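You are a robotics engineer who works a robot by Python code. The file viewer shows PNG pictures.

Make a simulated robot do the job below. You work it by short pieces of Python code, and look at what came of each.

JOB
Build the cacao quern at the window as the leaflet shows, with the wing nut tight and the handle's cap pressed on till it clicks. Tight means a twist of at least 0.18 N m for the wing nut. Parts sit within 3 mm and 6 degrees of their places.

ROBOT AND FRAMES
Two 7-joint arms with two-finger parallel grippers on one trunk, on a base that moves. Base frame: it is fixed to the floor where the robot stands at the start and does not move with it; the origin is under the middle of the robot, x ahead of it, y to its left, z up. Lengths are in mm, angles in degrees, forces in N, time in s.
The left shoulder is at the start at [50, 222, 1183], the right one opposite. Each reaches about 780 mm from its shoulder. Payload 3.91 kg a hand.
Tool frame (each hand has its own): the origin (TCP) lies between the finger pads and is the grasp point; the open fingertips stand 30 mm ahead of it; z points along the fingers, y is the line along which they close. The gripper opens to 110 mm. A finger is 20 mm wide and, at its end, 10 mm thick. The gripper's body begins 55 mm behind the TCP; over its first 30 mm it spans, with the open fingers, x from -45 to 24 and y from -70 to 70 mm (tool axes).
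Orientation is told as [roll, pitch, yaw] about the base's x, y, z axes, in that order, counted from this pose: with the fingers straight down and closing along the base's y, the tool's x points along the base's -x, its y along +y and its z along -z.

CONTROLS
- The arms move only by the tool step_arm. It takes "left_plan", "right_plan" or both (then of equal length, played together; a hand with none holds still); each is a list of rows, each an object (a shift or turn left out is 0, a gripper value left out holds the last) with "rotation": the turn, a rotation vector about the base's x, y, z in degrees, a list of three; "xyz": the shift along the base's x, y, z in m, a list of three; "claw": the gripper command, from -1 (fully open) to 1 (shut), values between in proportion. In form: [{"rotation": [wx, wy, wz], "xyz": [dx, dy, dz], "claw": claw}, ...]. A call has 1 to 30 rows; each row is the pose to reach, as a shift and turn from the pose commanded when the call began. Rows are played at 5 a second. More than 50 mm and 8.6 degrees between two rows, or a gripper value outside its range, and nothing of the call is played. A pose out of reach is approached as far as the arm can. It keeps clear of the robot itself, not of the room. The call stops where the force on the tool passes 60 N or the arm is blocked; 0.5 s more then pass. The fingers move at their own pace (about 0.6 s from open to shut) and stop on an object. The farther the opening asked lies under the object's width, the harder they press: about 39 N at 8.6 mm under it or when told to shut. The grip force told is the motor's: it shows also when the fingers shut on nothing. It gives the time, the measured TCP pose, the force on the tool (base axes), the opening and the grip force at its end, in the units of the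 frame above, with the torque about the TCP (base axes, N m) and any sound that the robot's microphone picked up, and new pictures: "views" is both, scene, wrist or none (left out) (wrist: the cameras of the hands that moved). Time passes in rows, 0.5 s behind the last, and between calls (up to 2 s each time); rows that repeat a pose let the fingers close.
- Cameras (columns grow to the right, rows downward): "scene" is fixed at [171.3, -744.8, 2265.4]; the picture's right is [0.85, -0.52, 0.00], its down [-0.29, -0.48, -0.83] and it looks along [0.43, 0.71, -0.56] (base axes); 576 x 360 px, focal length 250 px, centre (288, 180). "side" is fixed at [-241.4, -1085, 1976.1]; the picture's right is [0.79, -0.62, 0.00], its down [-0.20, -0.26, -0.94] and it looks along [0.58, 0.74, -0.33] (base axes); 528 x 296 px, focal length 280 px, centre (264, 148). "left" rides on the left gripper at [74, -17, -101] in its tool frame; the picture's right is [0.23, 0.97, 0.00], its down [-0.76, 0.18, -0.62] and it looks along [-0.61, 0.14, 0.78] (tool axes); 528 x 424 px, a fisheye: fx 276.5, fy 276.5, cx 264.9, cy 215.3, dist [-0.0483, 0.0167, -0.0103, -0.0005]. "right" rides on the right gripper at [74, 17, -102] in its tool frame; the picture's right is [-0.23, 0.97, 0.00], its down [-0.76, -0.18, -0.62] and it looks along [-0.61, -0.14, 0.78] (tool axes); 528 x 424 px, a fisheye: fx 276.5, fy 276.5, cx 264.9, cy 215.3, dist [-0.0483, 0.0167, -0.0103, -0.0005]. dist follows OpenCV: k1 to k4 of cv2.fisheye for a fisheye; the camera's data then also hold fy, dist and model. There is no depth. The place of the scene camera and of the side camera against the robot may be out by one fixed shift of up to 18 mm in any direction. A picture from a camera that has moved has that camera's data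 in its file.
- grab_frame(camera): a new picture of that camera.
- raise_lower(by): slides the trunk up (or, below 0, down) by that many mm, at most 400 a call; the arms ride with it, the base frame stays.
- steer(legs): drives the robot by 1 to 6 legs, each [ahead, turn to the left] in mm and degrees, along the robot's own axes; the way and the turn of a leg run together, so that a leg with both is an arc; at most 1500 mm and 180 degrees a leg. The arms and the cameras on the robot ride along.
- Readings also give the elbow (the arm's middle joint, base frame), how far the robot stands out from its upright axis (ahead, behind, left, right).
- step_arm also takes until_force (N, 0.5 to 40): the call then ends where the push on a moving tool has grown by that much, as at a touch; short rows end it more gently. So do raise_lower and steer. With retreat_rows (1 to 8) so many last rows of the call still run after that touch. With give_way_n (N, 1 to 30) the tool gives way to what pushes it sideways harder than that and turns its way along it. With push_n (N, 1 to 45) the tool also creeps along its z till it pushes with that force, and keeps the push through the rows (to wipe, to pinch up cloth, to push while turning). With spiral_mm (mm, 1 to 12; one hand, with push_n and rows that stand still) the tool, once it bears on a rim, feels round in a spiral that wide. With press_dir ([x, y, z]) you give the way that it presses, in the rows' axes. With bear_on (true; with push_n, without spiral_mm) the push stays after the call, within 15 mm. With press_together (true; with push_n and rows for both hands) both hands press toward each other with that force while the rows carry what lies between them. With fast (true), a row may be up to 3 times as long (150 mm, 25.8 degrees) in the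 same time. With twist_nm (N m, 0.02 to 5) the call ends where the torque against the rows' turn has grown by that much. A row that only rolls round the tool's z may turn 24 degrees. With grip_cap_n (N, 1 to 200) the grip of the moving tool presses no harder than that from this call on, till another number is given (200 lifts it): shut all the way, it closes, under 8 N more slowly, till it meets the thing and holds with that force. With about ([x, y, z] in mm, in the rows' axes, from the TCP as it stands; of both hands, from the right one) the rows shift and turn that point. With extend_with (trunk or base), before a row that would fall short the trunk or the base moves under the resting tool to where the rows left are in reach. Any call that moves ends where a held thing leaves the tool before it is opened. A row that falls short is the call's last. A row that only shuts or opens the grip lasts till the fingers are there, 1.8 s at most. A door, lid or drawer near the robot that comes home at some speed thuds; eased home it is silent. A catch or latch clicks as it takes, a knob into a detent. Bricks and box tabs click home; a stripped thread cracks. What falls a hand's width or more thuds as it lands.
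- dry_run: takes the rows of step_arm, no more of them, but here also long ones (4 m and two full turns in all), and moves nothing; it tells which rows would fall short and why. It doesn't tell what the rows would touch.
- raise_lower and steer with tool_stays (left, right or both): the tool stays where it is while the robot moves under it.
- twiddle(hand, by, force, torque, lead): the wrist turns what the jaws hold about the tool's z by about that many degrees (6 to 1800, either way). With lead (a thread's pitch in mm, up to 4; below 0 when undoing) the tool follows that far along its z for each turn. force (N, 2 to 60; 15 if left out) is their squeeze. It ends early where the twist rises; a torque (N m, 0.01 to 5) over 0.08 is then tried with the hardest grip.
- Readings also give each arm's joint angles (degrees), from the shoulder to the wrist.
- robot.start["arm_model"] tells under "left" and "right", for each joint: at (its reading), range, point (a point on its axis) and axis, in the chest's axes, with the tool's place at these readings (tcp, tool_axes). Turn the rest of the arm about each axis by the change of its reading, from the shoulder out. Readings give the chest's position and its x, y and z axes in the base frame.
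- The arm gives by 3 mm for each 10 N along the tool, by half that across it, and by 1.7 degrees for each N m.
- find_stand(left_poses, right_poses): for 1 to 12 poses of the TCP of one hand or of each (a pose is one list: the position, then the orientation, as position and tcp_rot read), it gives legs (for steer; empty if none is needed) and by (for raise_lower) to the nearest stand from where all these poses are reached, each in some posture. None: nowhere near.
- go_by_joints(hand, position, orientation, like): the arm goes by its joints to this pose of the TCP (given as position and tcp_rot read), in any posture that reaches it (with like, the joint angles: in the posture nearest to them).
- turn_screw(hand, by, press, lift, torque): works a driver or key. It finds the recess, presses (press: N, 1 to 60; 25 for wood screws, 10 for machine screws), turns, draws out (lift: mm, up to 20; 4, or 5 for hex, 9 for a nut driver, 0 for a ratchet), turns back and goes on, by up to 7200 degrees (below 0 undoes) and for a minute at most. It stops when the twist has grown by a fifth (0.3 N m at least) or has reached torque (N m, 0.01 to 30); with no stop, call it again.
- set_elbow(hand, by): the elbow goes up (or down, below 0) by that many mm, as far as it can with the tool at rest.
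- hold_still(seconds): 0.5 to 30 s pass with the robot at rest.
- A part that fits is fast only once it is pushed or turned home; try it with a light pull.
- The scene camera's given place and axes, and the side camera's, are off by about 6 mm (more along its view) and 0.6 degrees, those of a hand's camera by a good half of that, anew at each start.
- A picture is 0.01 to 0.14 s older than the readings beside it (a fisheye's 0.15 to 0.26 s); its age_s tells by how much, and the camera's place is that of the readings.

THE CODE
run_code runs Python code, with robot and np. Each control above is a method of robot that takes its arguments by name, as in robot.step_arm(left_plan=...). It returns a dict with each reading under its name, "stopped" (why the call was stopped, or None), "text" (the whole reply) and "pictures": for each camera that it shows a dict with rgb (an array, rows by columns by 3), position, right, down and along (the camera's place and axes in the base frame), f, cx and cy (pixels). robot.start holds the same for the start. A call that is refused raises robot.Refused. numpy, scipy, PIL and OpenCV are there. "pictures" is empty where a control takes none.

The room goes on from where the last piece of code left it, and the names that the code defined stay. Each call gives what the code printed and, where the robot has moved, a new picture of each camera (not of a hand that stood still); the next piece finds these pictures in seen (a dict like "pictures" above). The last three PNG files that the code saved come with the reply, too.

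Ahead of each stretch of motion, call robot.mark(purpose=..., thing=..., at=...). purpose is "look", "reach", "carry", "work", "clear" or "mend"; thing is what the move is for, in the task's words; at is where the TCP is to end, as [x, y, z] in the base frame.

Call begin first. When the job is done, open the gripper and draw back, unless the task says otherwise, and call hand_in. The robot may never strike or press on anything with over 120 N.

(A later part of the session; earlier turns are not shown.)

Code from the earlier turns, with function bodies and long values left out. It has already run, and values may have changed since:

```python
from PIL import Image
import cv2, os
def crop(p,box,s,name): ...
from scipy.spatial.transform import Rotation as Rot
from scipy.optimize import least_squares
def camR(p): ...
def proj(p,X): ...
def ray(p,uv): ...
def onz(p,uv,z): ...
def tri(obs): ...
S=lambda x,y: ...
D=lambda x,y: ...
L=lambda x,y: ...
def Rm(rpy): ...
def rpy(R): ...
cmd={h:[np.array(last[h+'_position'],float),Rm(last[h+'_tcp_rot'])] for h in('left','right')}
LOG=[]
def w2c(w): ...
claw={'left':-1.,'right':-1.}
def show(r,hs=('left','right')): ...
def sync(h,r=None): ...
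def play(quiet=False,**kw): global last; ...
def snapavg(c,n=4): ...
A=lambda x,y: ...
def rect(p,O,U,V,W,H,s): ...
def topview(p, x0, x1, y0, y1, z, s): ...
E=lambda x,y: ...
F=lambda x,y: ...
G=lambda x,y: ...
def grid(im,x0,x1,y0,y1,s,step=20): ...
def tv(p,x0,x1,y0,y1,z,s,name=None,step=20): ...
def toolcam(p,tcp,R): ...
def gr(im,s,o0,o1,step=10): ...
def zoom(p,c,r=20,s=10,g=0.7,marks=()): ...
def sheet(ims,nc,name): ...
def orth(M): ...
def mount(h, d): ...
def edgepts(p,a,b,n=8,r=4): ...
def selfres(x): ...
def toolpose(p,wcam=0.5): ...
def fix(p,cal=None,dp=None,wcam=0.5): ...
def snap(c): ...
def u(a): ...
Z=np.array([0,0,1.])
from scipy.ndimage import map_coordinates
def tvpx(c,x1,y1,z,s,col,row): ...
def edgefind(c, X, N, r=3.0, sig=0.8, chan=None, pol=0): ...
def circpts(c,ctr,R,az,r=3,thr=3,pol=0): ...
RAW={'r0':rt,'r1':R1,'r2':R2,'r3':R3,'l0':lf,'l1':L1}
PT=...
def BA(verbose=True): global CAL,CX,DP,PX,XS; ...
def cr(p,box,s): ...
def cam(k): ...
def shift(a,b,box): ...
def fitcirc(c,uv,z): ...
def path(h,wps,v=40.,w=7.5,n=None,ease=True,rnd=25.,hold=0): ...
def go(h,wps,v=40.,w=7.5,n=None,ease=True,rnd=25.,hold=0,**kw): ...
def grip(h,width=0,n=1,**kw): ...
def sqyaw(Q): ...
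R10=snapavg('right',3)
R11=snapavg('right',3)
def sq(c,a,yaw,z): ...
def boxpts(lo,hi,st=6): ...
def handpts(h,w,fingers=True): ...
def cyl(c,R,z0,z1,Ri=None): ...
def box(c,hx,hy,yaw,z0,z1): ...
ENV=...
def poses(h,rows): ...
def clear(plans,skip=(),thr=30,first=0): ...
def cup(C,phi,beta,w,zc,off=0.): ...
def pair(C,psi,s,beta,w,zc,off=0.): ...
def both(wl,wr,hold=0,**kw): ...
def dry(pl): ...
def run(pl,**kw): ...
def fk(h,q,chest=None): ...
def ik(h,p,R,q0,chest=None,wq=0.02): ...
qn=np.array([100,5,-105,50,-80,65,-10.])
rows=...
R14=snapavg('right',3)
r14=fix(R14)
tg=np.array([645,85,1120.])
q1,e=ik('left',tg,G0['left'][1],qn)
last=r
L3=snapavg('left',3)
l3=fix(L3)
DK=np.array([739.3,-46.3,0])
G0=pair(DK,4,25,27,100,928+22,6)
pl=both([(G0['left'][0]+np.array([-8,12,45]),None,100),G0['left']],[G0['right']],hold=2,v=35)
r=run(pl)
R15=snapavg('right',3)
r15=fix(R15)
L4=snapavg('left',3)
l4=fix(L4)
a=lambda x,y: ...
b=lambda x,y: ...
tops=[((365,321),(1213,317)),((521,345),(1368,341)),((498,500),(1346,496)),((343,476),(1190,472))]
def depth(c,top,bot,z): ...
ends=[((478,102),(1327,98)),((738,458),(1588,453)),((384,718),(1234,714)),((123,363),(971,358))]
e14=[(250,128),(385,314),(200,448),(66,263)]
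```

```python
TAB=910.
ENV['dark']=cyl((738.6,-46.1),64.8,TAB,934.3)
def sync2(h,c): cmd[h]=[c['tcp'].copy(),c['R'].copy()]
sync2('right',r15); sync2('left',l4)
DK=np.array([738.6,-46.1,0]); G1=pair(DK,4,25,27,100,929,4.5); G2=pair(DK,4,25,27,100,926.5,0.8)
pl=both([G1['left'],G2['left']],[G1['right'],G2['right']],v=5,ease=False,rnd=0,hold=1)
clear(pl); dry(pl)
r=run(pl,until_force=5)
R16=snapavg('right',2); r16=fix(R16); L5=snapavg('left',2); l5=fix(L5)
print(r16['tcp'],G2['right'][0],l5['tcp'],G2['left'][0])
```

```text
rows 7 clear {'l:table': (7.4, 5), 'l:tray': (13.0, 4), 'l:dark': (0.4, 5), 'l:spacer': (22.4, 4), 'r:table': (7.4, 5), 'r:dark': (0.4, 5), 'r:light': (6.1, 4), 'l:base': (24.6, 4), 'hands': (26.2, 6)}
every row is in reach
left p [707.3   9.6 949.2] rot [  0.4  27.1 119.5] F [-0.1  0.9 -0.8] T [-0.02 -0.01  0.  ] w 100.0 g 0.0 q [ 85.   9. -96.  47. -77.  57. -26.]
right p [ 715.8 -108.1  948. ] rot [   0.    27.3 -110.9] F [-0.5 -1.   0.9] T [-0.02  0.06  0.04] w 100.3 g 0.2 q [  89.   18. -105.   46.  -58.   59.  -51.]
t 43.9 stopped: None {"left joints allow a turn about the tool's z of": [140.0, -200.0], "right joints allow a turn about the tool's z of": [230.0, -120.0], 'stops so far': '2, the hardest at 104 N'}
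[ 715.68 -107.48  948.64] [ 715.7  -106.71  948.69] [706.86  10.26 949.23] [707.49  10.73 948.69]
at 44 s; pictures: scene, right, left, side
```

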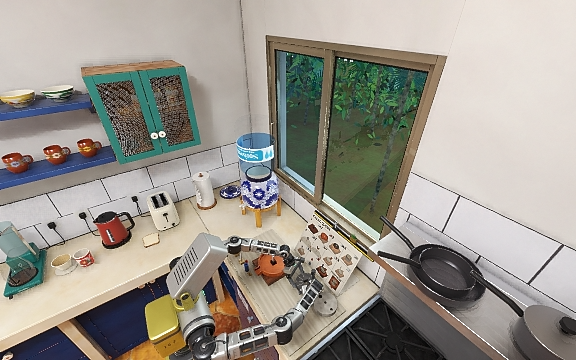

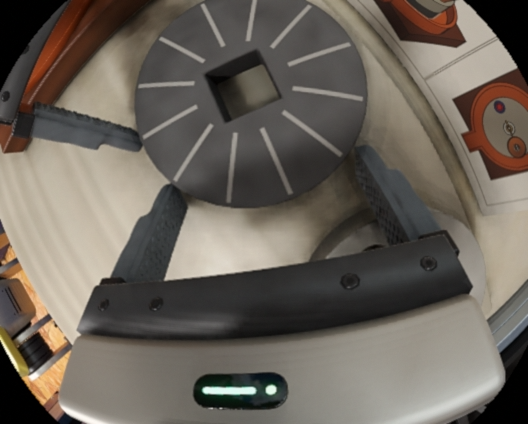

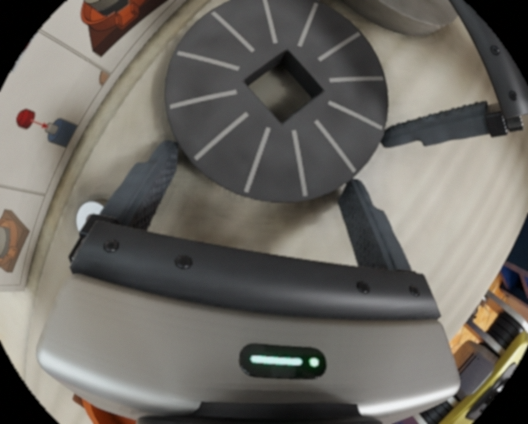

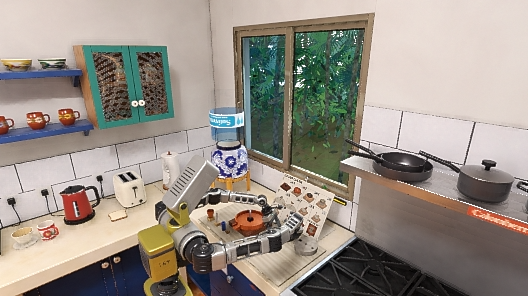

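```python
robot.mark(purpose='carry',thing='dark bed stone',at=[622,100,987])
def still(h,n): return [{'xyz':[0,0,0],'rotation':[0,0,0],'claw':claw[h]} for i in range(n)]
mid=DK+Z*926.5
r=play(left_plan=still('left',4),right_plan=still('right',4),push_n=20,press_together=True,about=(mid-np.array(last['right_position'])).tolist())
print(r['text'])
```

```text
left p [710.6   5.8 949.3] rot [  0.   26.  120.2] F [-5.8 18.   3.3] T [0.32 0.09 0.25] w 101.5 g 6.8 q [ 86.   7. -97.  45. -77.  58. -26.]
right p [ 716.1 -104.4  947.7] rot [   0.6   26.4 -111.9] F [  2.2 -16.8   1.6] T [-0.34 -0.02 -0.42] w 102.0 g 7.7 q [  89.   18. -106.   46.  -60.   58.  -48.]
t 44.9 stopped: None {'left_mean force': [-4.69, 11.96, 2.46], 'right_mean force': [0.8, -10.63, 1.12], "left joints allow a turn about the tool's z of": [140.0, -200.0], "right joints allow a turn about the tool's z of": [230.0, -120.0], 'stops so far': '2, the hardest at 104 N'}
clock: 44.9
left_position: [710.6, 5.8, 949.3]
left_tcp_rot: [0.0, 26.0, 120.2]
left_ft_force: [-5.8, 18.0, 3.3]
left_mean force: [-4.69, 11.96, 2.46]
left_wrist_torque: [0.32, 0.09, 0.25]
left_width: 101.5
left_grasp_force: 6.8
left_joint angles: [85.5, 7.0, -96.6, 45.1, -77.1, 57.9, -25.6]
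left_elbow: [431.6, 240.1, 1159.6]
right_position: [716.1, -104.4, 947.7]
right_tcp_rot: [0.6, 26.4, -111.9]
right_ft_force: [2.2, -16.8, 1.6]
right_mean force: [0.8, -10.63, 1.12]
right_wrist_torque: [-0.34, -0.02, -0.42]
right_width: 102.0
right_grasp_force: 7.7
right_joint angles: [89.2, 17.7, -106.2, 46.0, -59.6, 58.3, -47.9]
right_elbow: [424.0, -295.4, 1174.8]
left joints allow a turn about the tool's z of: [140.0, -200.0]
right joints allow a turn about the tool's z of: [230.0, -120.0]
trunk travel left (down, up): [-425.0, 57.0]
robot x, y, heading: [85.1, -0.2, 0.3]
stands out: [697.0, 293.0, 305.0, 363.0]
chest position: [85.3, 0.8, 1185.8]
chest axes: [[1.0, 0.0009, 0.0007], [-0.0009, 1.0, -0.0001], [-0.0007, 0.0001, 1.0]]
stops so far: 2, the hardest at 104 N
at 45 s; pictures: scene, side
```

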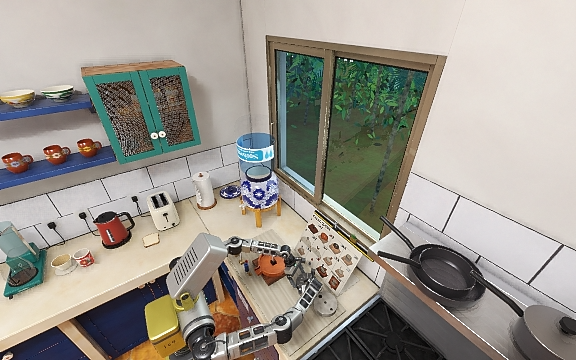

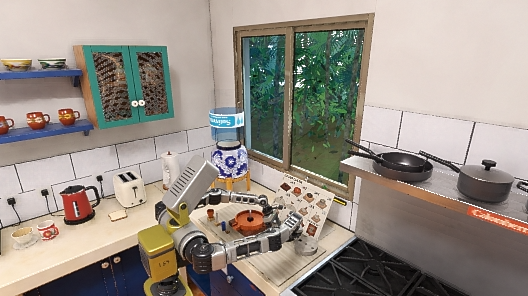

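```python
def carry(wps,mid,v=30.,w=5.,F=20,hold=0,n=None,ease=True,rnd=25,drun=False,**kw):
    # wps: (shift of the middle, rotation vector), both from now
    cmd['x']=[np.zeros(3),np.eye(3)]; claw['x']=0.
    rows=path('x',[(np.array(w_[0],float),Rot.from_rotvec(w_[1] if len(w_)>1 else (0,0,0),degrees=True).as_matrix()) for w_ in wps],v=v,w=w,hold=hold,n=n,ease=ease,rnd=rnd); del cmd['x'],claw['x']
    if drun:
        pl={}
        for h in cmd:
            pl[h]=[dict(x,claw=claw[h],xyz=(np.array(x['xyz'])+(Rot.from_rotvec(x['rotation'],degrees=True).apply(cmd[h][0]-mid)-(cmd[h][0]-mid))/1000).tolist()) for x in rows]
        return pl
    return play(left_plan=[dict(x,claw=claw['left']) for x in rows],right_plan=[dict(x,claw=claw['right']) for x in rows],push_n=F,press_together=True,about=(mid-np.array(last['right_position'])).tolist(),**kw)
r=carry([((0,0,30),)],mid,v=12,hold=2)
R17=snapavg('right',3); r17=fix(R17); L6=snapavg('left',3); l6=fix(L6)
Image.fromarray(np.hstack([tv(r17,660,820,-130,40,963,5),tv(l6,660,820,-130,40,963,5)])).save('a.png')
```

```text
left p [711.1   5.6 974.4] rot [  0.1  25.4 120.6] F [-3.4 20.  -3.7] T [0.47 0.16 0.31] w 102.1 g 8.0 q [ 88.   7. -96.  46. -77.  61. -24.]
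right p [ 718.6 -104.6  974.7] rot [   0.7   25.8 -112.5] F [  3.3 -19.6  -3.9] T [-0.48  0.02 -0.54] w 102.5 g 8.6 q [  92.   18. -106.   48.  -60.   60.  -46.]
t 46.2 stopped: None {'left_mean force': [-3.81, 19.72, -3.79], 'right_mean force': [3.49, -19.41, -4.14], "left joints allow a turn about the tool's z of": [140.0, -200.0], "right joints allow a turn about the tool's z of": [230.0, -130.0], 'stops so far': '2, the hardest at 104 N'}
at 46 s; pictures: scene, right, left, side, a.png
```

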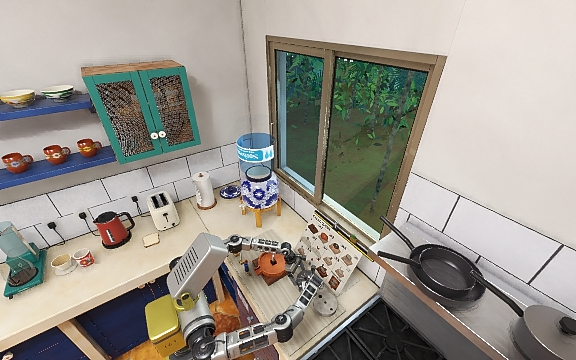

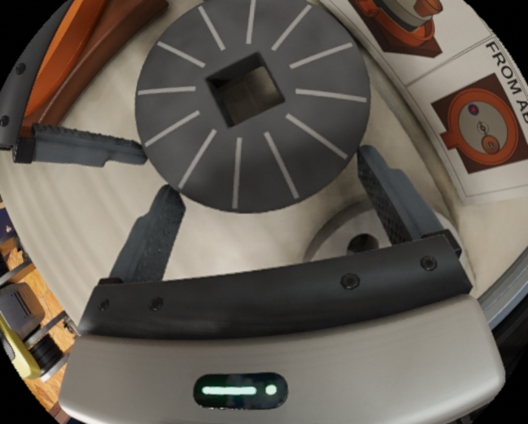

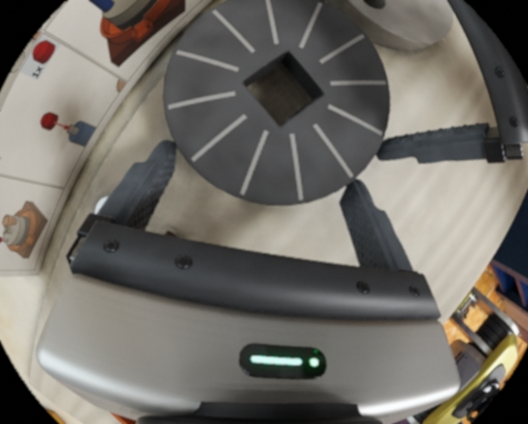

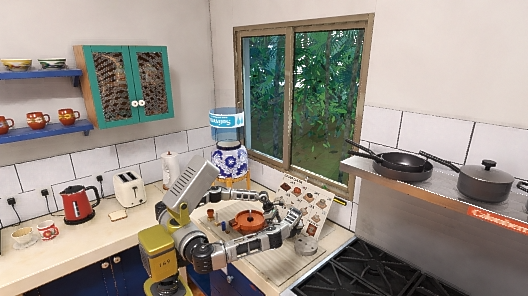

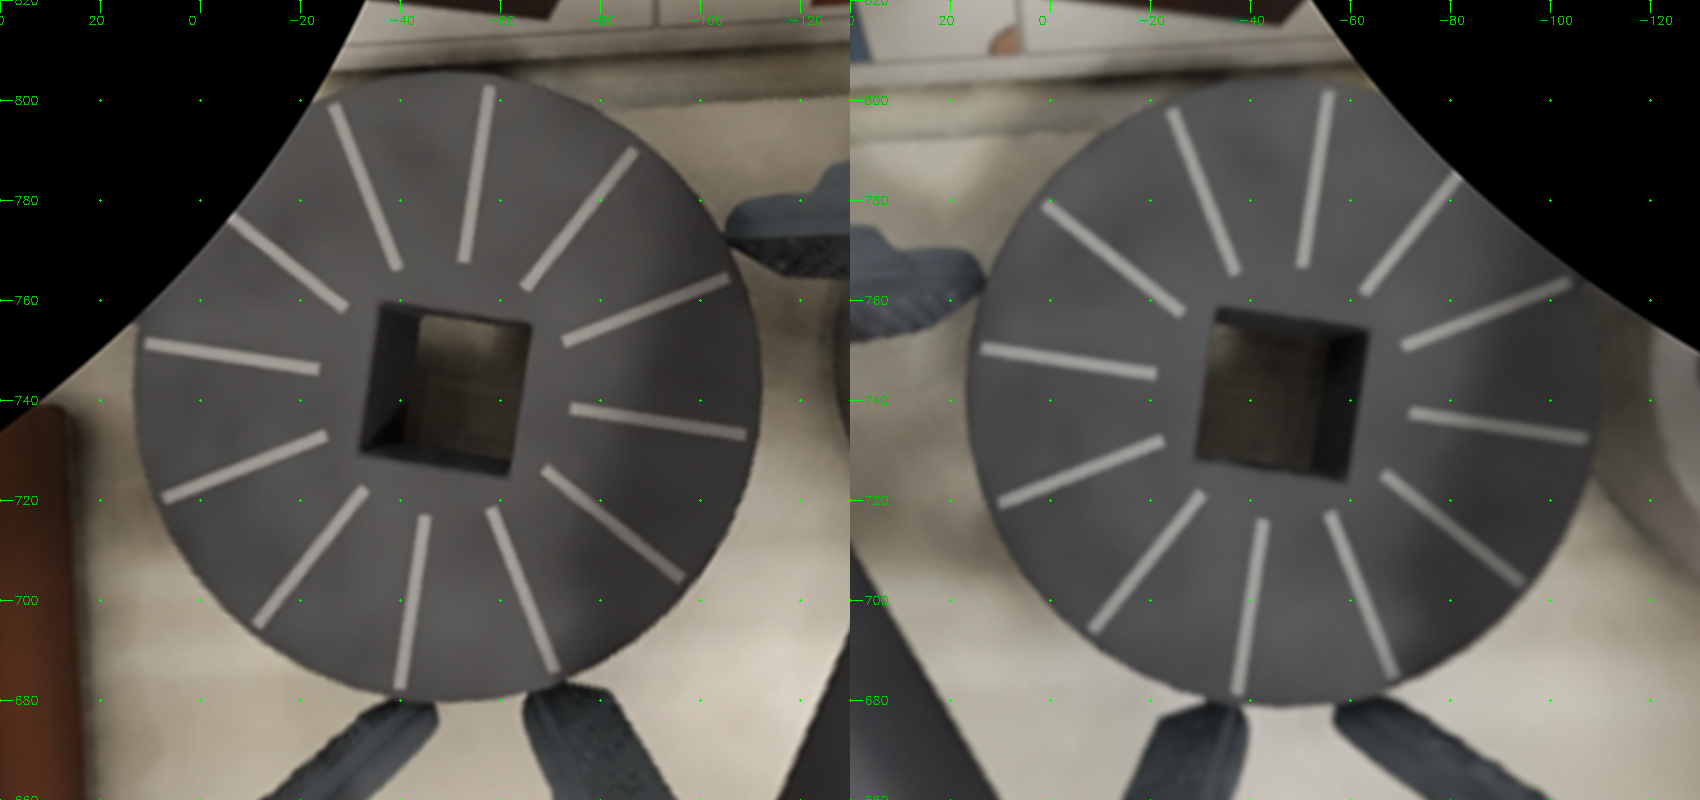

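```python
from scipy.special import erf
gp_=[];gt_=[]
for k in range(12):
    for rr in list(np.arange(22,32,1.))+list(np.arange(32,58,4.))+list(np.arange(58,64.1,1.)):
        for t in np.arange(-3.5,3.6,0.7):
            gp_.append(rr*u(30*k)+t*u(30*k+90)); gt_.append((rr,t))
gp_=np.array(gp_); gt_=np.array(gt_)
def groove(sig): 
    f=lambda x:0.5*(1+erf(x/sig/1.414)); return (f(gt_[:,1]+1.2)-f(gt_[:,1]-1.2))*(f(gt_[:,0]-26.2)-f(gt_[:,0]-62.5))
def fitdark(cs,x0,fixtilt=False):
    x=np.array(x0,float)
    for sg in(3.,1.5,0.7):
        T=groove(np.hypot(sg*0.55,0.35)); T=T-T.mean()
        ims=[]
        for c in cs:
            g=np.log(c['rgb'].astype(np.float32).mean(2)+10); ims.append(cv2.GaussianBlur(g,(0,0),sg)-cv2.GaussianBlur(g,(0,0),8))
        def X(x): return x[:3]+Rot.from_euler('zyx',x[5:2:-1],degrees=True).apply(gp_)
        ms=[]
        for c in cs:
            uv=proj(c,X(x)); ms.append((uv[:,1]>5)&(uv[:,1]<235)&(uv[:,0]>100)&(uv[:,0]<430))
        def f(x):
            res=[]
            for c,im,m in zip(cs,ims,ms):
                uv=proj(c,X(x)[m]); v=map_coordinates(im,[uv[:,1],uv[:,0]],order=1); v=v-v.mean(); t=T[m]-T[m].mean()
                res.append(v/np.std(v)-t/np.std(t))
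            return np.concatenate(res)
        s=least_squares(f,x,diff_step=None,x_scale=1.0,loss='soft_l1',jac=lambda x:np.array([(f(x+0.05*e)-f(x-0.05*e))/0.1 for e in np.eye(6)]).T); x=s.x
    return x,round(float(np.std(s.fun)),2)
for cs,x0 in(([r15],(738.6,-46,934,0,0,-8.5)),([l4],(738.6,-46,934,0,0,-8.5)),([r17],(742,-48,959,0,0,-8.5)),([l6],(741,-48,959,0,0,-8.5)),([r17,l6],(741,-48,959,0,0,-8.5))): print(fitdark(cs,x0))
xs=fitdark([r17,l6],(741,-48,959,0,0,-8.5))[0]
SP=np.array([634.4,164.8,0])
mid=xs[:3].copy(); d=SP+Z*1066-mid
wps=[((-25,25,d[2]-5),(0,0,2)),(d,(-xs[3],-xs[4],3.3-xs[5]))]
pl=carry(wps,mid,drun=True); clear(pl,skip=('dark',)); dry(pl)
```

```text
(array([738.04, -44.75, 931.26,   0.04,  -0.1 ,  -8.75]), 0.49)
(array([739.11, -46.88, 931.45,   0.47,  -0.73,  -8.6 ]), 0.55)
(array([742.37, -47.41, 958.48,  -0.48,  -0.44,  -8.7 ]), 0.47)
(array([741.58, -47.66, 958.85,  -1.01,  -0.68,  -8.59]), 0.47)
(array([741.99, -47.58, 958.96,  -0.65,  -0.28,  -8.63]), 0.54)
rows 13 clear {'hands': (17.2, 0), 'r:light': (25.4, 0)}
every row is in reach
at 46 s; pictures: scene, side
```

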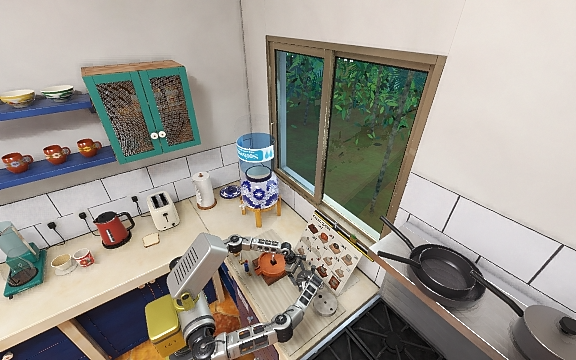

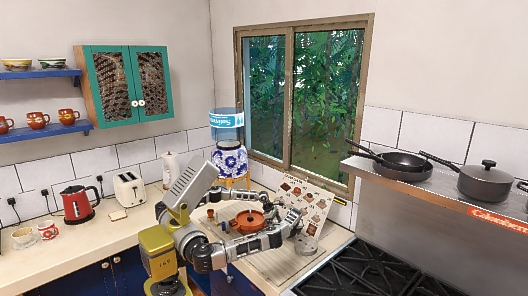

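```python
gp_=gp_*0.987
r=carry(wps,mid,v=28,hold=2)
R18=snapavg('right',3); r18=fix(R18); L7=snapavg('left',3); l7=fix(L7)
xs,e=fitdark([r18,l7],(634.4,164.8,1066,0,0,3.3)); print(xs,e)
Image.fromarray(np.hstack([tv(r18,555,715,85,245,xs[2],5),tv(l7,555,715,85,245,xs[2],5)])).save('a.png')
```

```text
left p [ 609.3  177.7 1081.6] rot [  0.3  26.2 129.6] F [-0.3 -0.2 -0.8] T [0.05 0.02 0.02] w 100.2 g 0.1 q [102.  49. -94.  94. -79.  68.  -6.]
right p [ 637.4   66.5 1080.1] rot [  -1.    27.5 -102. ] F [0.1 0.1 0.5] T [-0.02  0.02  0.  ] w 100.3 g 0.2 q [ 103.    5. -101.   58.  -60.   65.  -30.]
t 49.3 stopped: stopped in row 14 (right hand): the held thing left the tool; the commanded pose is now the measured one {"left joints allow a turn about the tool's z of": [160.0, -180.0], "right joints allow a turn about the tool's z of": [220.0, -140.0], 'stops so far': '2, the hardest at 104 N', 'stopped in row 14 (right hand)': 'the held thing left the tool; the commanded pose is now the measured one'}
[ 636.5   164.85 1059.91  -17.57    2.06    6.51] 1.33
at 49 s; pictures: scene, right, left, side, a.png
```

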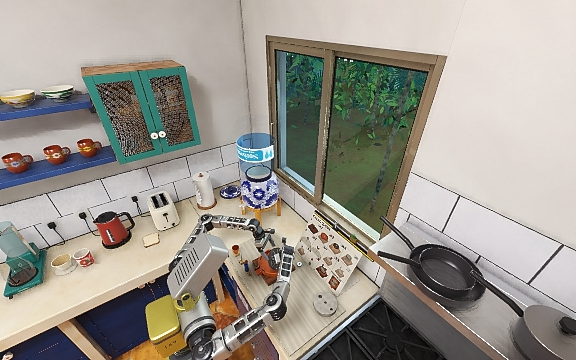

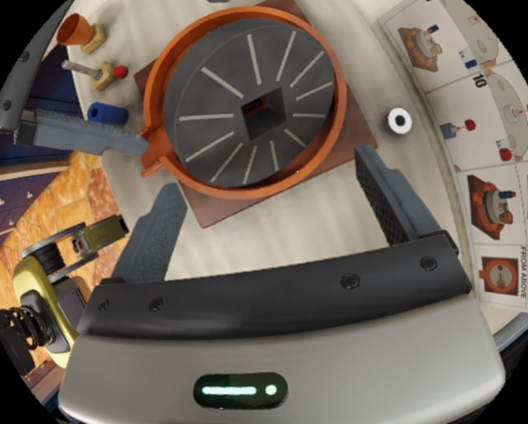

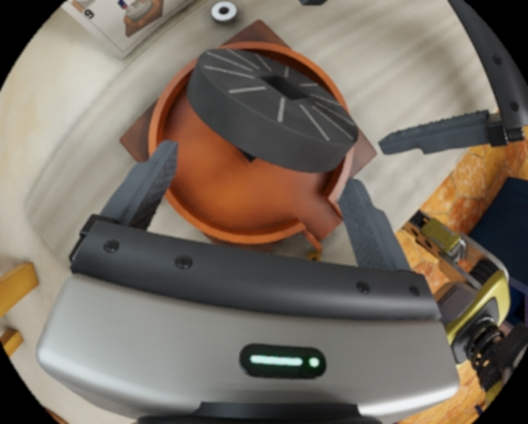

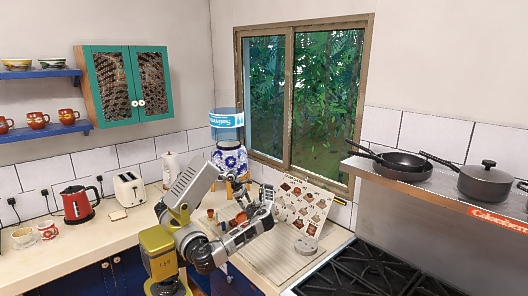

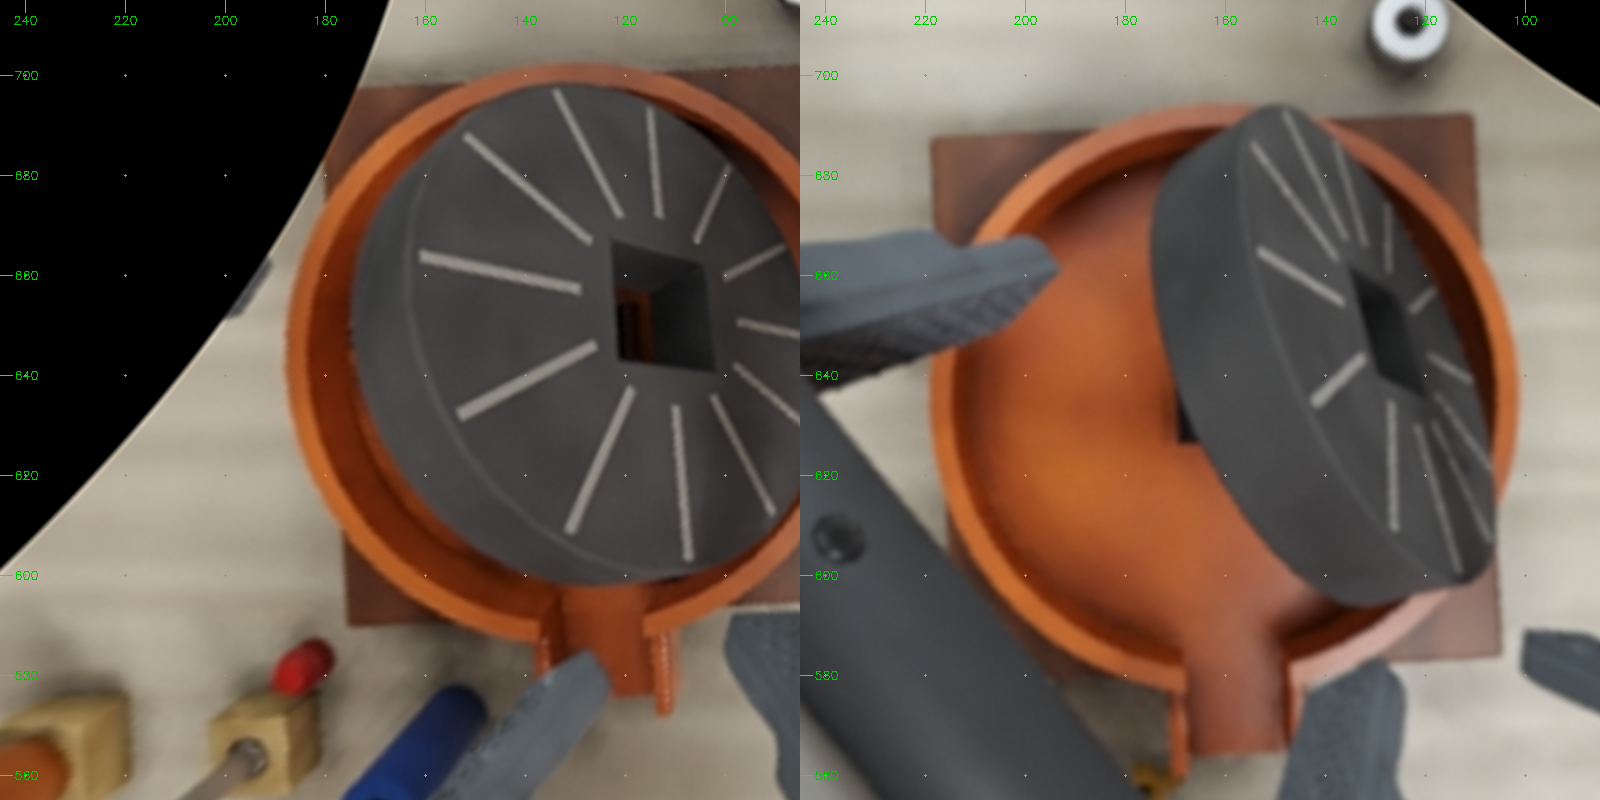

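```python
print(LOG[-1]['text'])
r=robot.hold_still(seconds=0.5); last=r; show(r)
R19=snapavg('right',3); r19=fix(R19); L8=snapavg('left',3); l8=fix(L8)
s1=robot.grab_frame(camera='scene')['pictures']['scene']; d1=robot.grab_frame(camera='side')['pictures']['side']
sheet([zoom(R19,(245,105),105,4,0.9),zoom(L8,(260,125),105,4,0.9)],2,'a.png')
sheet([cr(s1,(220,220,340,330),7),cr(d1,(195,175,315,285),7)],2,'b.png')
```

```text
clock: 49.3
left_position: [609.3, 177.7, 1081.6]
left_tcp_rot: [0.3, 26.2, 129.6]
left_ft_force: [-0.3, -0.2, -0.8]
left_wrist_torque: [0.05, 0.02, 0.02]
left_width: 100.2
left_grasp_force: 0.1
left_joint angles: [101.8, 49.2, -93.8, 94.4, -79.2, 68.4, -5.6]
left_elbow: [338.5, 435.0, 1225.1]
right_position: [637.4, 66.5, 1080.1]
right_tcp_rot: [-1.0, 27.5, -102.0]
right_ft_force: [0.1, 0.1, 0.5]
right_wrist_torque: [-0.02, 0.02, 0.0]
right_width: 100.3
right_grasp_force: 0.2
right_joint angles: [103.1, 5.4, -100.7, 58.1, -60.0, 65.3, -30.1]
right_elbow: [426.2, -230.8, 1249.7]
left joints allow a turn about the tool's z of: [160.0, -180.0]
right joints allow a turn about the tool's z of: [220.0, -140.0]
trunk travel left (down, up): [-427.0, 55.0]
robot x, y, heading: [85.3, -0.4, 0.2]
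stands out: [618.0, 293.0, 497.0, 301.0]
chest position: [86.5, -0.7, 1185.0]
chest axes: [[1.0, 0.0006, -0.0009], [-0.0006, 1.0, 0.0016], [0.0009, -0.0016, 1.0]]
stops so far: 2, the hardest at 104 N
stopped in row 14 (right hand): the held thing left the tool; the commanded pose is now the measured one
left p [ 608.1  181.  1082.9] rot [  0.3  26.3 129.7] F [0.2 0.3 0.3] T [-0.01 -0.04 -0.02] w 100.2 g 0.0 q [102.  49. -94.  94. -79.  68.  -6.]
right p [ 636.7   69.8 1081.3] rot [  -0.9   27.3 -101.8] F [ 0.4 -0.2 -0.3] T [0.   0.04 0.01] w 100.3 g 0.1 q [ 103.    5. -101.   58.  -60.   65.  -30.]
t 49.9 stopped: None {'left_mean force': [-0.04, 0.34, -0.33], 'right_mean force': [0.0, 0.0, -0.17], 'stops so far': '2, the hardest at 104 N'}
at 50 s; pictures: scene, side, a.png, b.png
```

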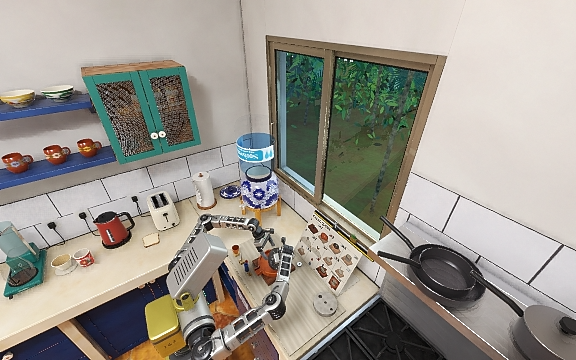

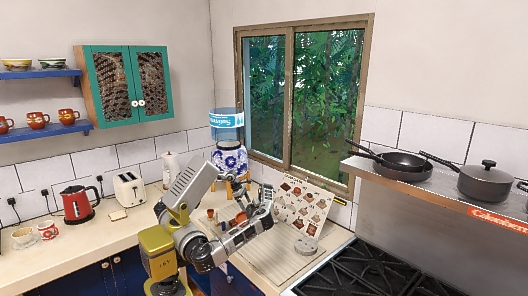

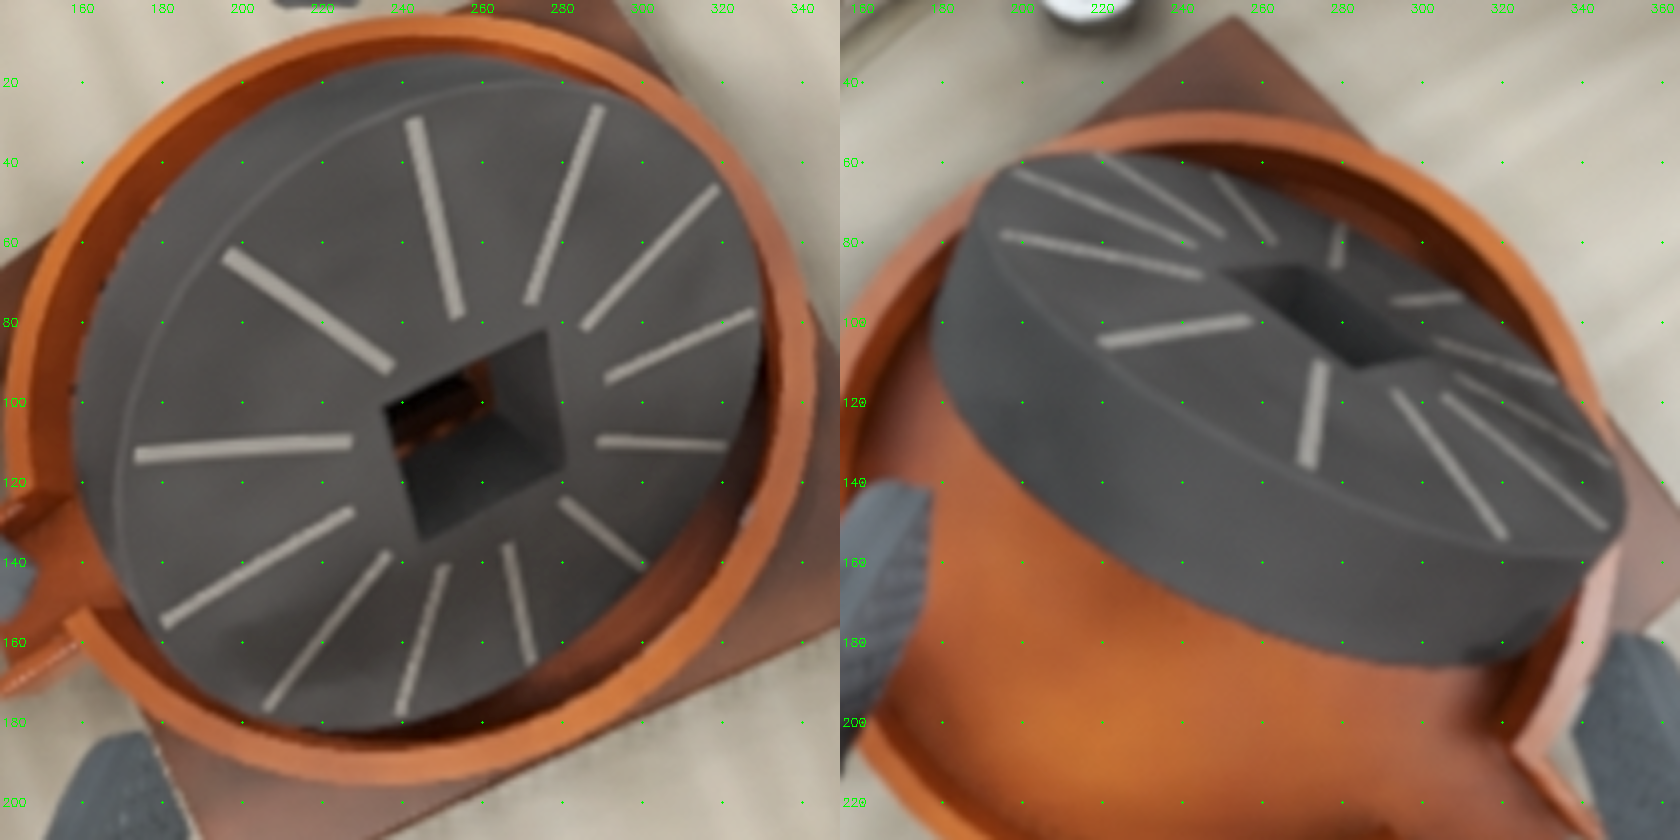

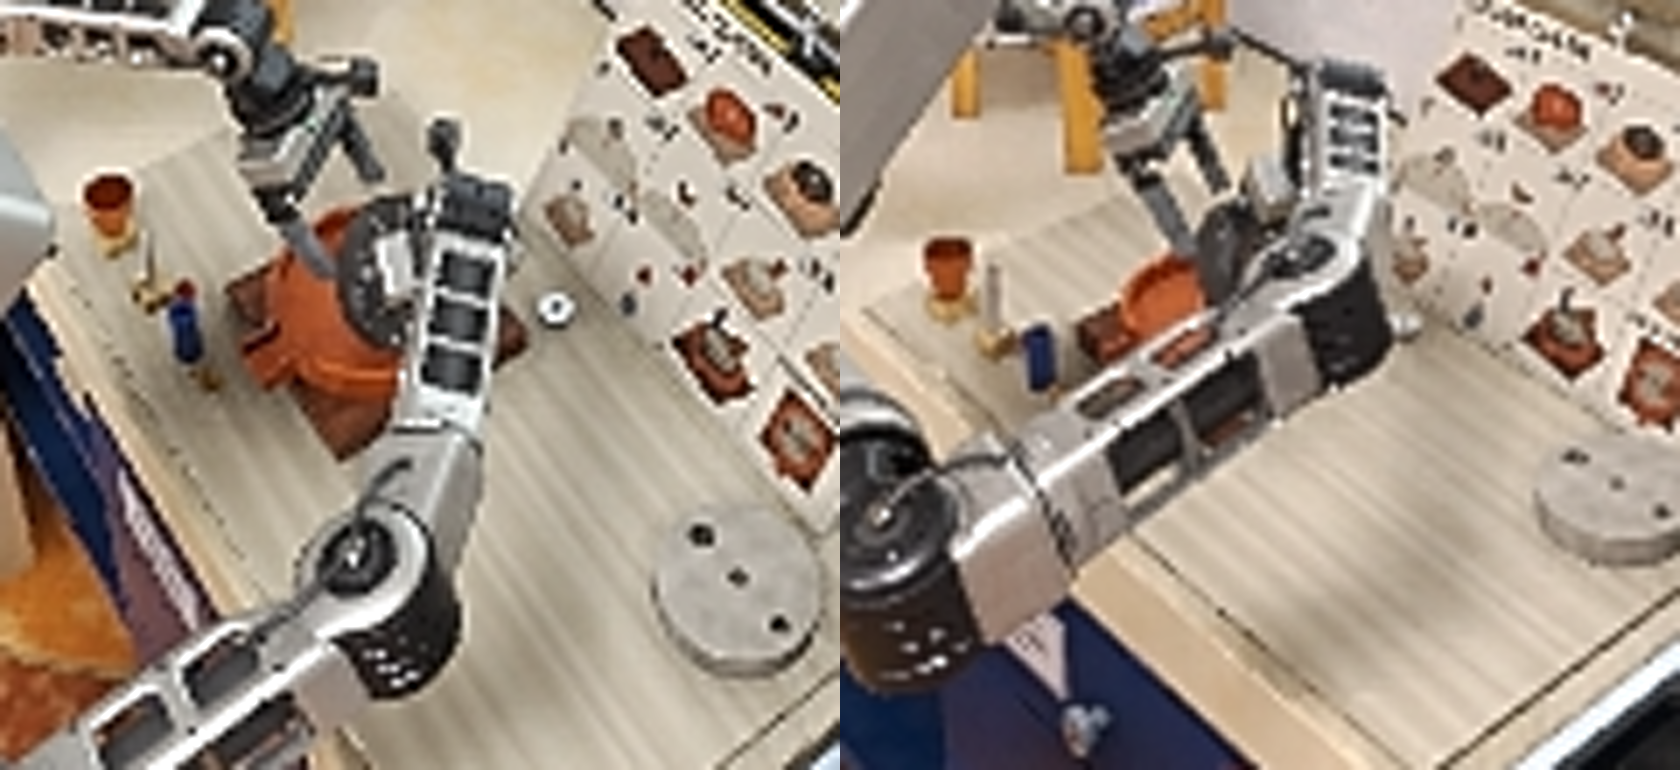

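```python
zr=lambda x,y:(140+x/4-0.5,0+y/4-0.5); zl=lambda x,y:(155+(x-840)/4-0.5,20+y/4-0.5)
# outer groove ends, in order, right camera
ends=[(228,254),(414,117),(600,105),(718,185),(755,311),(727,445),(645,570),(532,667),(399,715),(266,711),(163,625),(135,456)]
ins=[(391,370),(458,319),(530,304),(584,329),(605,380),(597,441),(561,500),(508,543),(444,565),(389,552),(353,511),(353,440)]
def stoneR(x): return Rot.from_euler('zyx',x[5:2:-1],degrees=True).as_matrix()
def f(x):
    res=[]
    for k in range(12):
        for rr,q in((61.7,ends[k]),(25.9,ins[k])): res+=list(proj(r19,x[:3]+stoneR(x)@(rr*u(90-30*k)))[0]-zr(*q))
    return res
s=least_squares(f,[648,125,1010,45,20,0]); print(s.x,np.std(s.fun))
xs,e=fitdark([r19,l8],s.x); print(xs,e)
RS=stoneR(xs); nS=RS[:,2]; CS=xs[:3]; print(RS,'tilt',np.degrees(np.arccos(nS[2])),'az of normal',np.degrees(np.arctan2(nS[1],nS[0])))
up=Z-nS*nS[2]; up/=np.linalg.norm(up); print('highest at stone angle',np.degrees(np.arctan2(up@RS[:,1],up@RS[:,0])),CS+65*up,'lowest',CS-65*up-24.3*nS)
q=RS.T@(SP+Z*1030-CS); print('spindle tip in stone frame',q,np.hypot(*q[:2]),np.degrees(np.arctan2(q[1],q[0])))
Image.fromarray(np.hstack([tv(r19,500,770,30,300,940,3),tv(l8,500,770,30,300,940,3)])).save('a.png')
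for c in(r19,l8): print(fitcirc(c,circpts(c,SP+Z*969,88,np.r_[20:170:6] if c is l8 else np.r_[40:170:6],r=4),969))
```

```text
[ 650.    127.39 1019.46   55.22   19.82   18.15] 0.278575800203358
[ 649.48  127.65 1017.99   54.98   19.77   18.24] 0.82
[[ 0.89 -0.29  0.34]
 [ 0.44  0.46 -0.77]
 [ 0.07  0.84  0.54]] tilt 57.316141673625765 az of normal -66.30629981646038
highest at stone angle 85.09610919807989 [ 635.38  159.79 1072.7 ] lowest [655.37 114.23 950.16]
spindle tip in stone frame [  3.83  31.54 -27.25] 31.773871034165882 83.07984092971765
(array([632.96, 166.38,  88.62]), np.float64(0.0742100211384411))
(array([631.93, 165.47,  88.14]), np.float64(0.8029965201120016))
at 50 s; pictures: a.png
```

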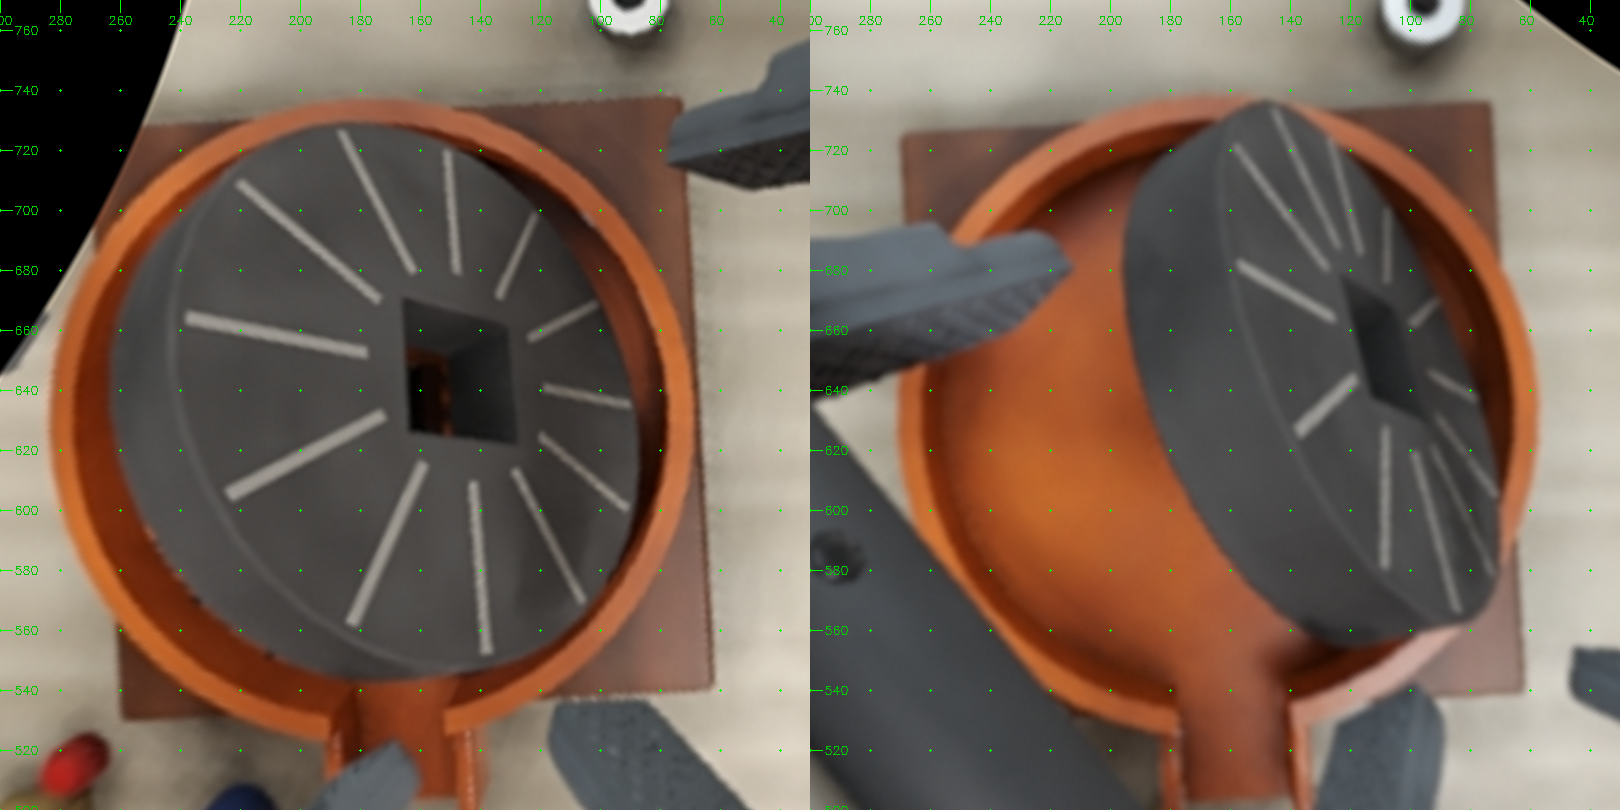

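```python
SP=np.array([632.8,166.2,0])
ENV.update(base=box(SP,100,100,3.1,TAB,940),tray=cyl(SP,94.5,940,969,88),spout=box(SP-110*u(3.1),20,24,3.1,940,962),spindle=cyl(SP,6,940,1030.4),spacer=cyl((773,88),15,TAB,925))
def stoneenv(C,R,th=24.3):
    g=cyl((0,0),64.8,-th,0); return lambda X:g((X-C)@R)
ENV['dark']=stoneenv(CS,RS)
def pinch(C,R,ang,rt_=41.):
    d=R@u(ang); n=R[:,2]; z=-d; y=n; x=np.cross(y,z)
    return C+d*(rt_+30)-n*12.15,np.c_[x,y,z]
def tilted(th,yaw=3.1): return Rot.from_rotvec(th*u(yaw),degrees=True).as_matrix()@Rot.from_euler('z',yaw,degrees=True).as_matrix()
q0=np.array(last['left_joint angles'])
for ang in(90,100,108):
    p,R=pinch(CS,RS,ang); q,e=ik('left',p,R,q0); print(ang,'pinch',p,q,round(e,2))
    for th,zb in((11,1045),(11,968)):
        R2_=tilted(th); C2=SP+Z*zb+R2_[:,2]*24.3
        p,R=pinch(C2,R2_,ang); q,e=ik('left',p,R,q); X=p+handpts('left',24)@R.T
        print('   ',p,q,round(e,2),'elbow',fk('left',q)[2][3],{k:round(float(g(X).min()),1) for k,g in ENV.items() if k!='dark' and g(X).min()<35})
```

```text
90 pinch [ 624.47  169.55 1070.97] [101.46  49.08 -97.89  91.53 -72.8   58.92  64.39] 0.02
    [ 629.16  233.48 1070.47] [ 68.26  49.27 -65.62  59.27 -26.9   79.89   1.18] 0.02 elbow [ 331.01  435.91 1116.2 ] {}
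    [629.16 233.48 993.47] [ 61.65  44.74 -66.34  51.07 -27.02  81.52  -8.72] 0.0 elbow [ 335.97  418.73 1086.12] {'table': 25.3, 'base': 26.2, 'tray': 0.9, 'spindle': 27.8}
100 pinch [ 613.76  163.6  1069.17] [ 98.49  52.07 -93.85 102.91 -91.64  56.73  80.87] 0.03
    [ 616.9   231.75 1070.27] [ 55.53  56.07 -51.63  76.22 -33.78  64.92   7.38] 0.03 elbow [ 289.47  460.4  1094.39] {}
    [616.9  231.75 993.27] [ 48.46  51.93 -51.99  69.53 -33.14  65.78  -3.17] 0.0 elbow [ 289.56  446.79 1064.84] {'table': 23.4, 'base': 23.5, 'tray': 0.3, 'spindle': 27.8}
108 pinch [ 605.88  158.25 1066.47] [  91.91   52.86  -86.9   110.58 -108.28   60.31   93.22] 0.03
    [ 607.43  228.89 1069.81] [ 37.59  53.75 -28.02  87.65 -50.19  58.5   18.55] 0.03 elbow [ 260.72  456.64 1050.87] {}
    [607.43 228.89 992.81] [ 30.78  49.15 -27.96  81.34 -49.77  59.12   7.1 ] 0.0 elbow [ 253.18  441.18 1021.28] {'table': 21.4, 'base': 13.2, 'tray': 0.2, 'spindle': 28.1, 'hopper': 11.6, 'cap': 28.3}
at 50 s; pictures: none, as the robot has not moved
```

```python
sync2('right',r19); sync2('left',l8)
pp,Rp=pinch(CS,RS,90); dS=RS[:,1]
pre=pp+dS*42
pL=cmd['left'][0]; pR=cmd['right'][0]
pl=both([(pL+np.array([-3,12,45]),None),(pre,Rp,56)],[(pR+np.array([5,-12,45]),None),((660,50,1135),Rm((0,27,-104)))],hold=2,rnd=20)
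for x in pl['left'][:5]: x['claw']=claw['left']
clear(pl); dry(pl)
```

```text
rows 17 clear {'hands': (27.1, 0), 'l:dark': (20.0, 0), 'r:dark': (24.9, 0)}
every row is in reach
at 50 s; pictures: scene, side
```

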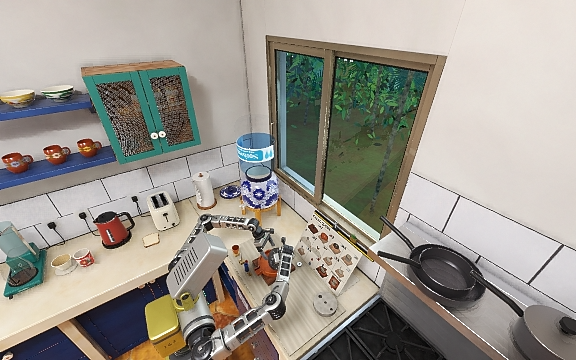

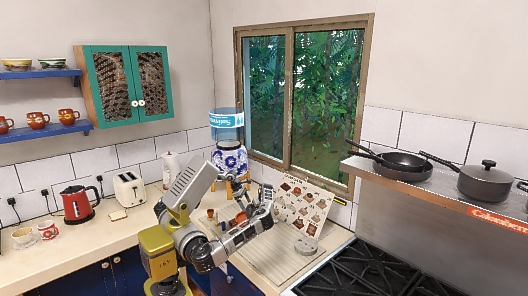

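```python
robot.mark(purpose='mend',thing='dark bed stone',at=pp.tolist())
r=run(pl)
R20=snapavg('right',3); r20=fix(R20); L9=snapavg('left',3); l9=fix(L9)
x2,e=fitdark([r20],xs); print(x2,e)
def rimpts(C,R,th=24.3,r=64.8,st=10): return np.array([C+R@(r*u(a))-k*R[:,2] for a in range(0,360,st) for k in(0,th)])
print(l9['tcp'],pre)
sheet([zoom(L9,(265,150),120,4,0.9,marks=proj(l9,rimpts(CS,RS))),zoom(R20,(255,120),120,4,0.9,marks=proj(r20,rimpts(CS,RS)))],2,'a.png')
```

```text
left p [ 614.   188.9 1107.4] rot [  32.8    4.  -153.7] F [-0.1 -0.8  0.2] T [0.   0.03 0.01] w 56.7 g 0.2 q [104.  52. -95.  93. -71.  64.  64.]
right p [ 660.4   48.7 1136.2] rot [  -0.1   27.  -103.8] F [ 0.   0.1 -1. ] T [ 0.   -0.02 -0.02] w 100.3 g 0.1 q [107.   4. -98.  48. -58.  73. -33.]
t 53.7 stopped: None {'left_mean force': [-0.02, 0.22, -0.03], 'right_mean force': [0.15, 0.39, -0.37], "left joints allow a turn about the tool's z of": [230.0, -110.0], "right joints allow a turn about the tool's z of": [220.0, -140.0], 'stops so far': '2, the hardest at 104 N'}
[ 649.27  126.13 1019.43   55.42   19.73   18.03] 0.55
[ 612.76  188.64 1107.53] [ 612.1   188.8  1106.19]
at 54 s; pictures: scene, right, left, side, a.png
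```

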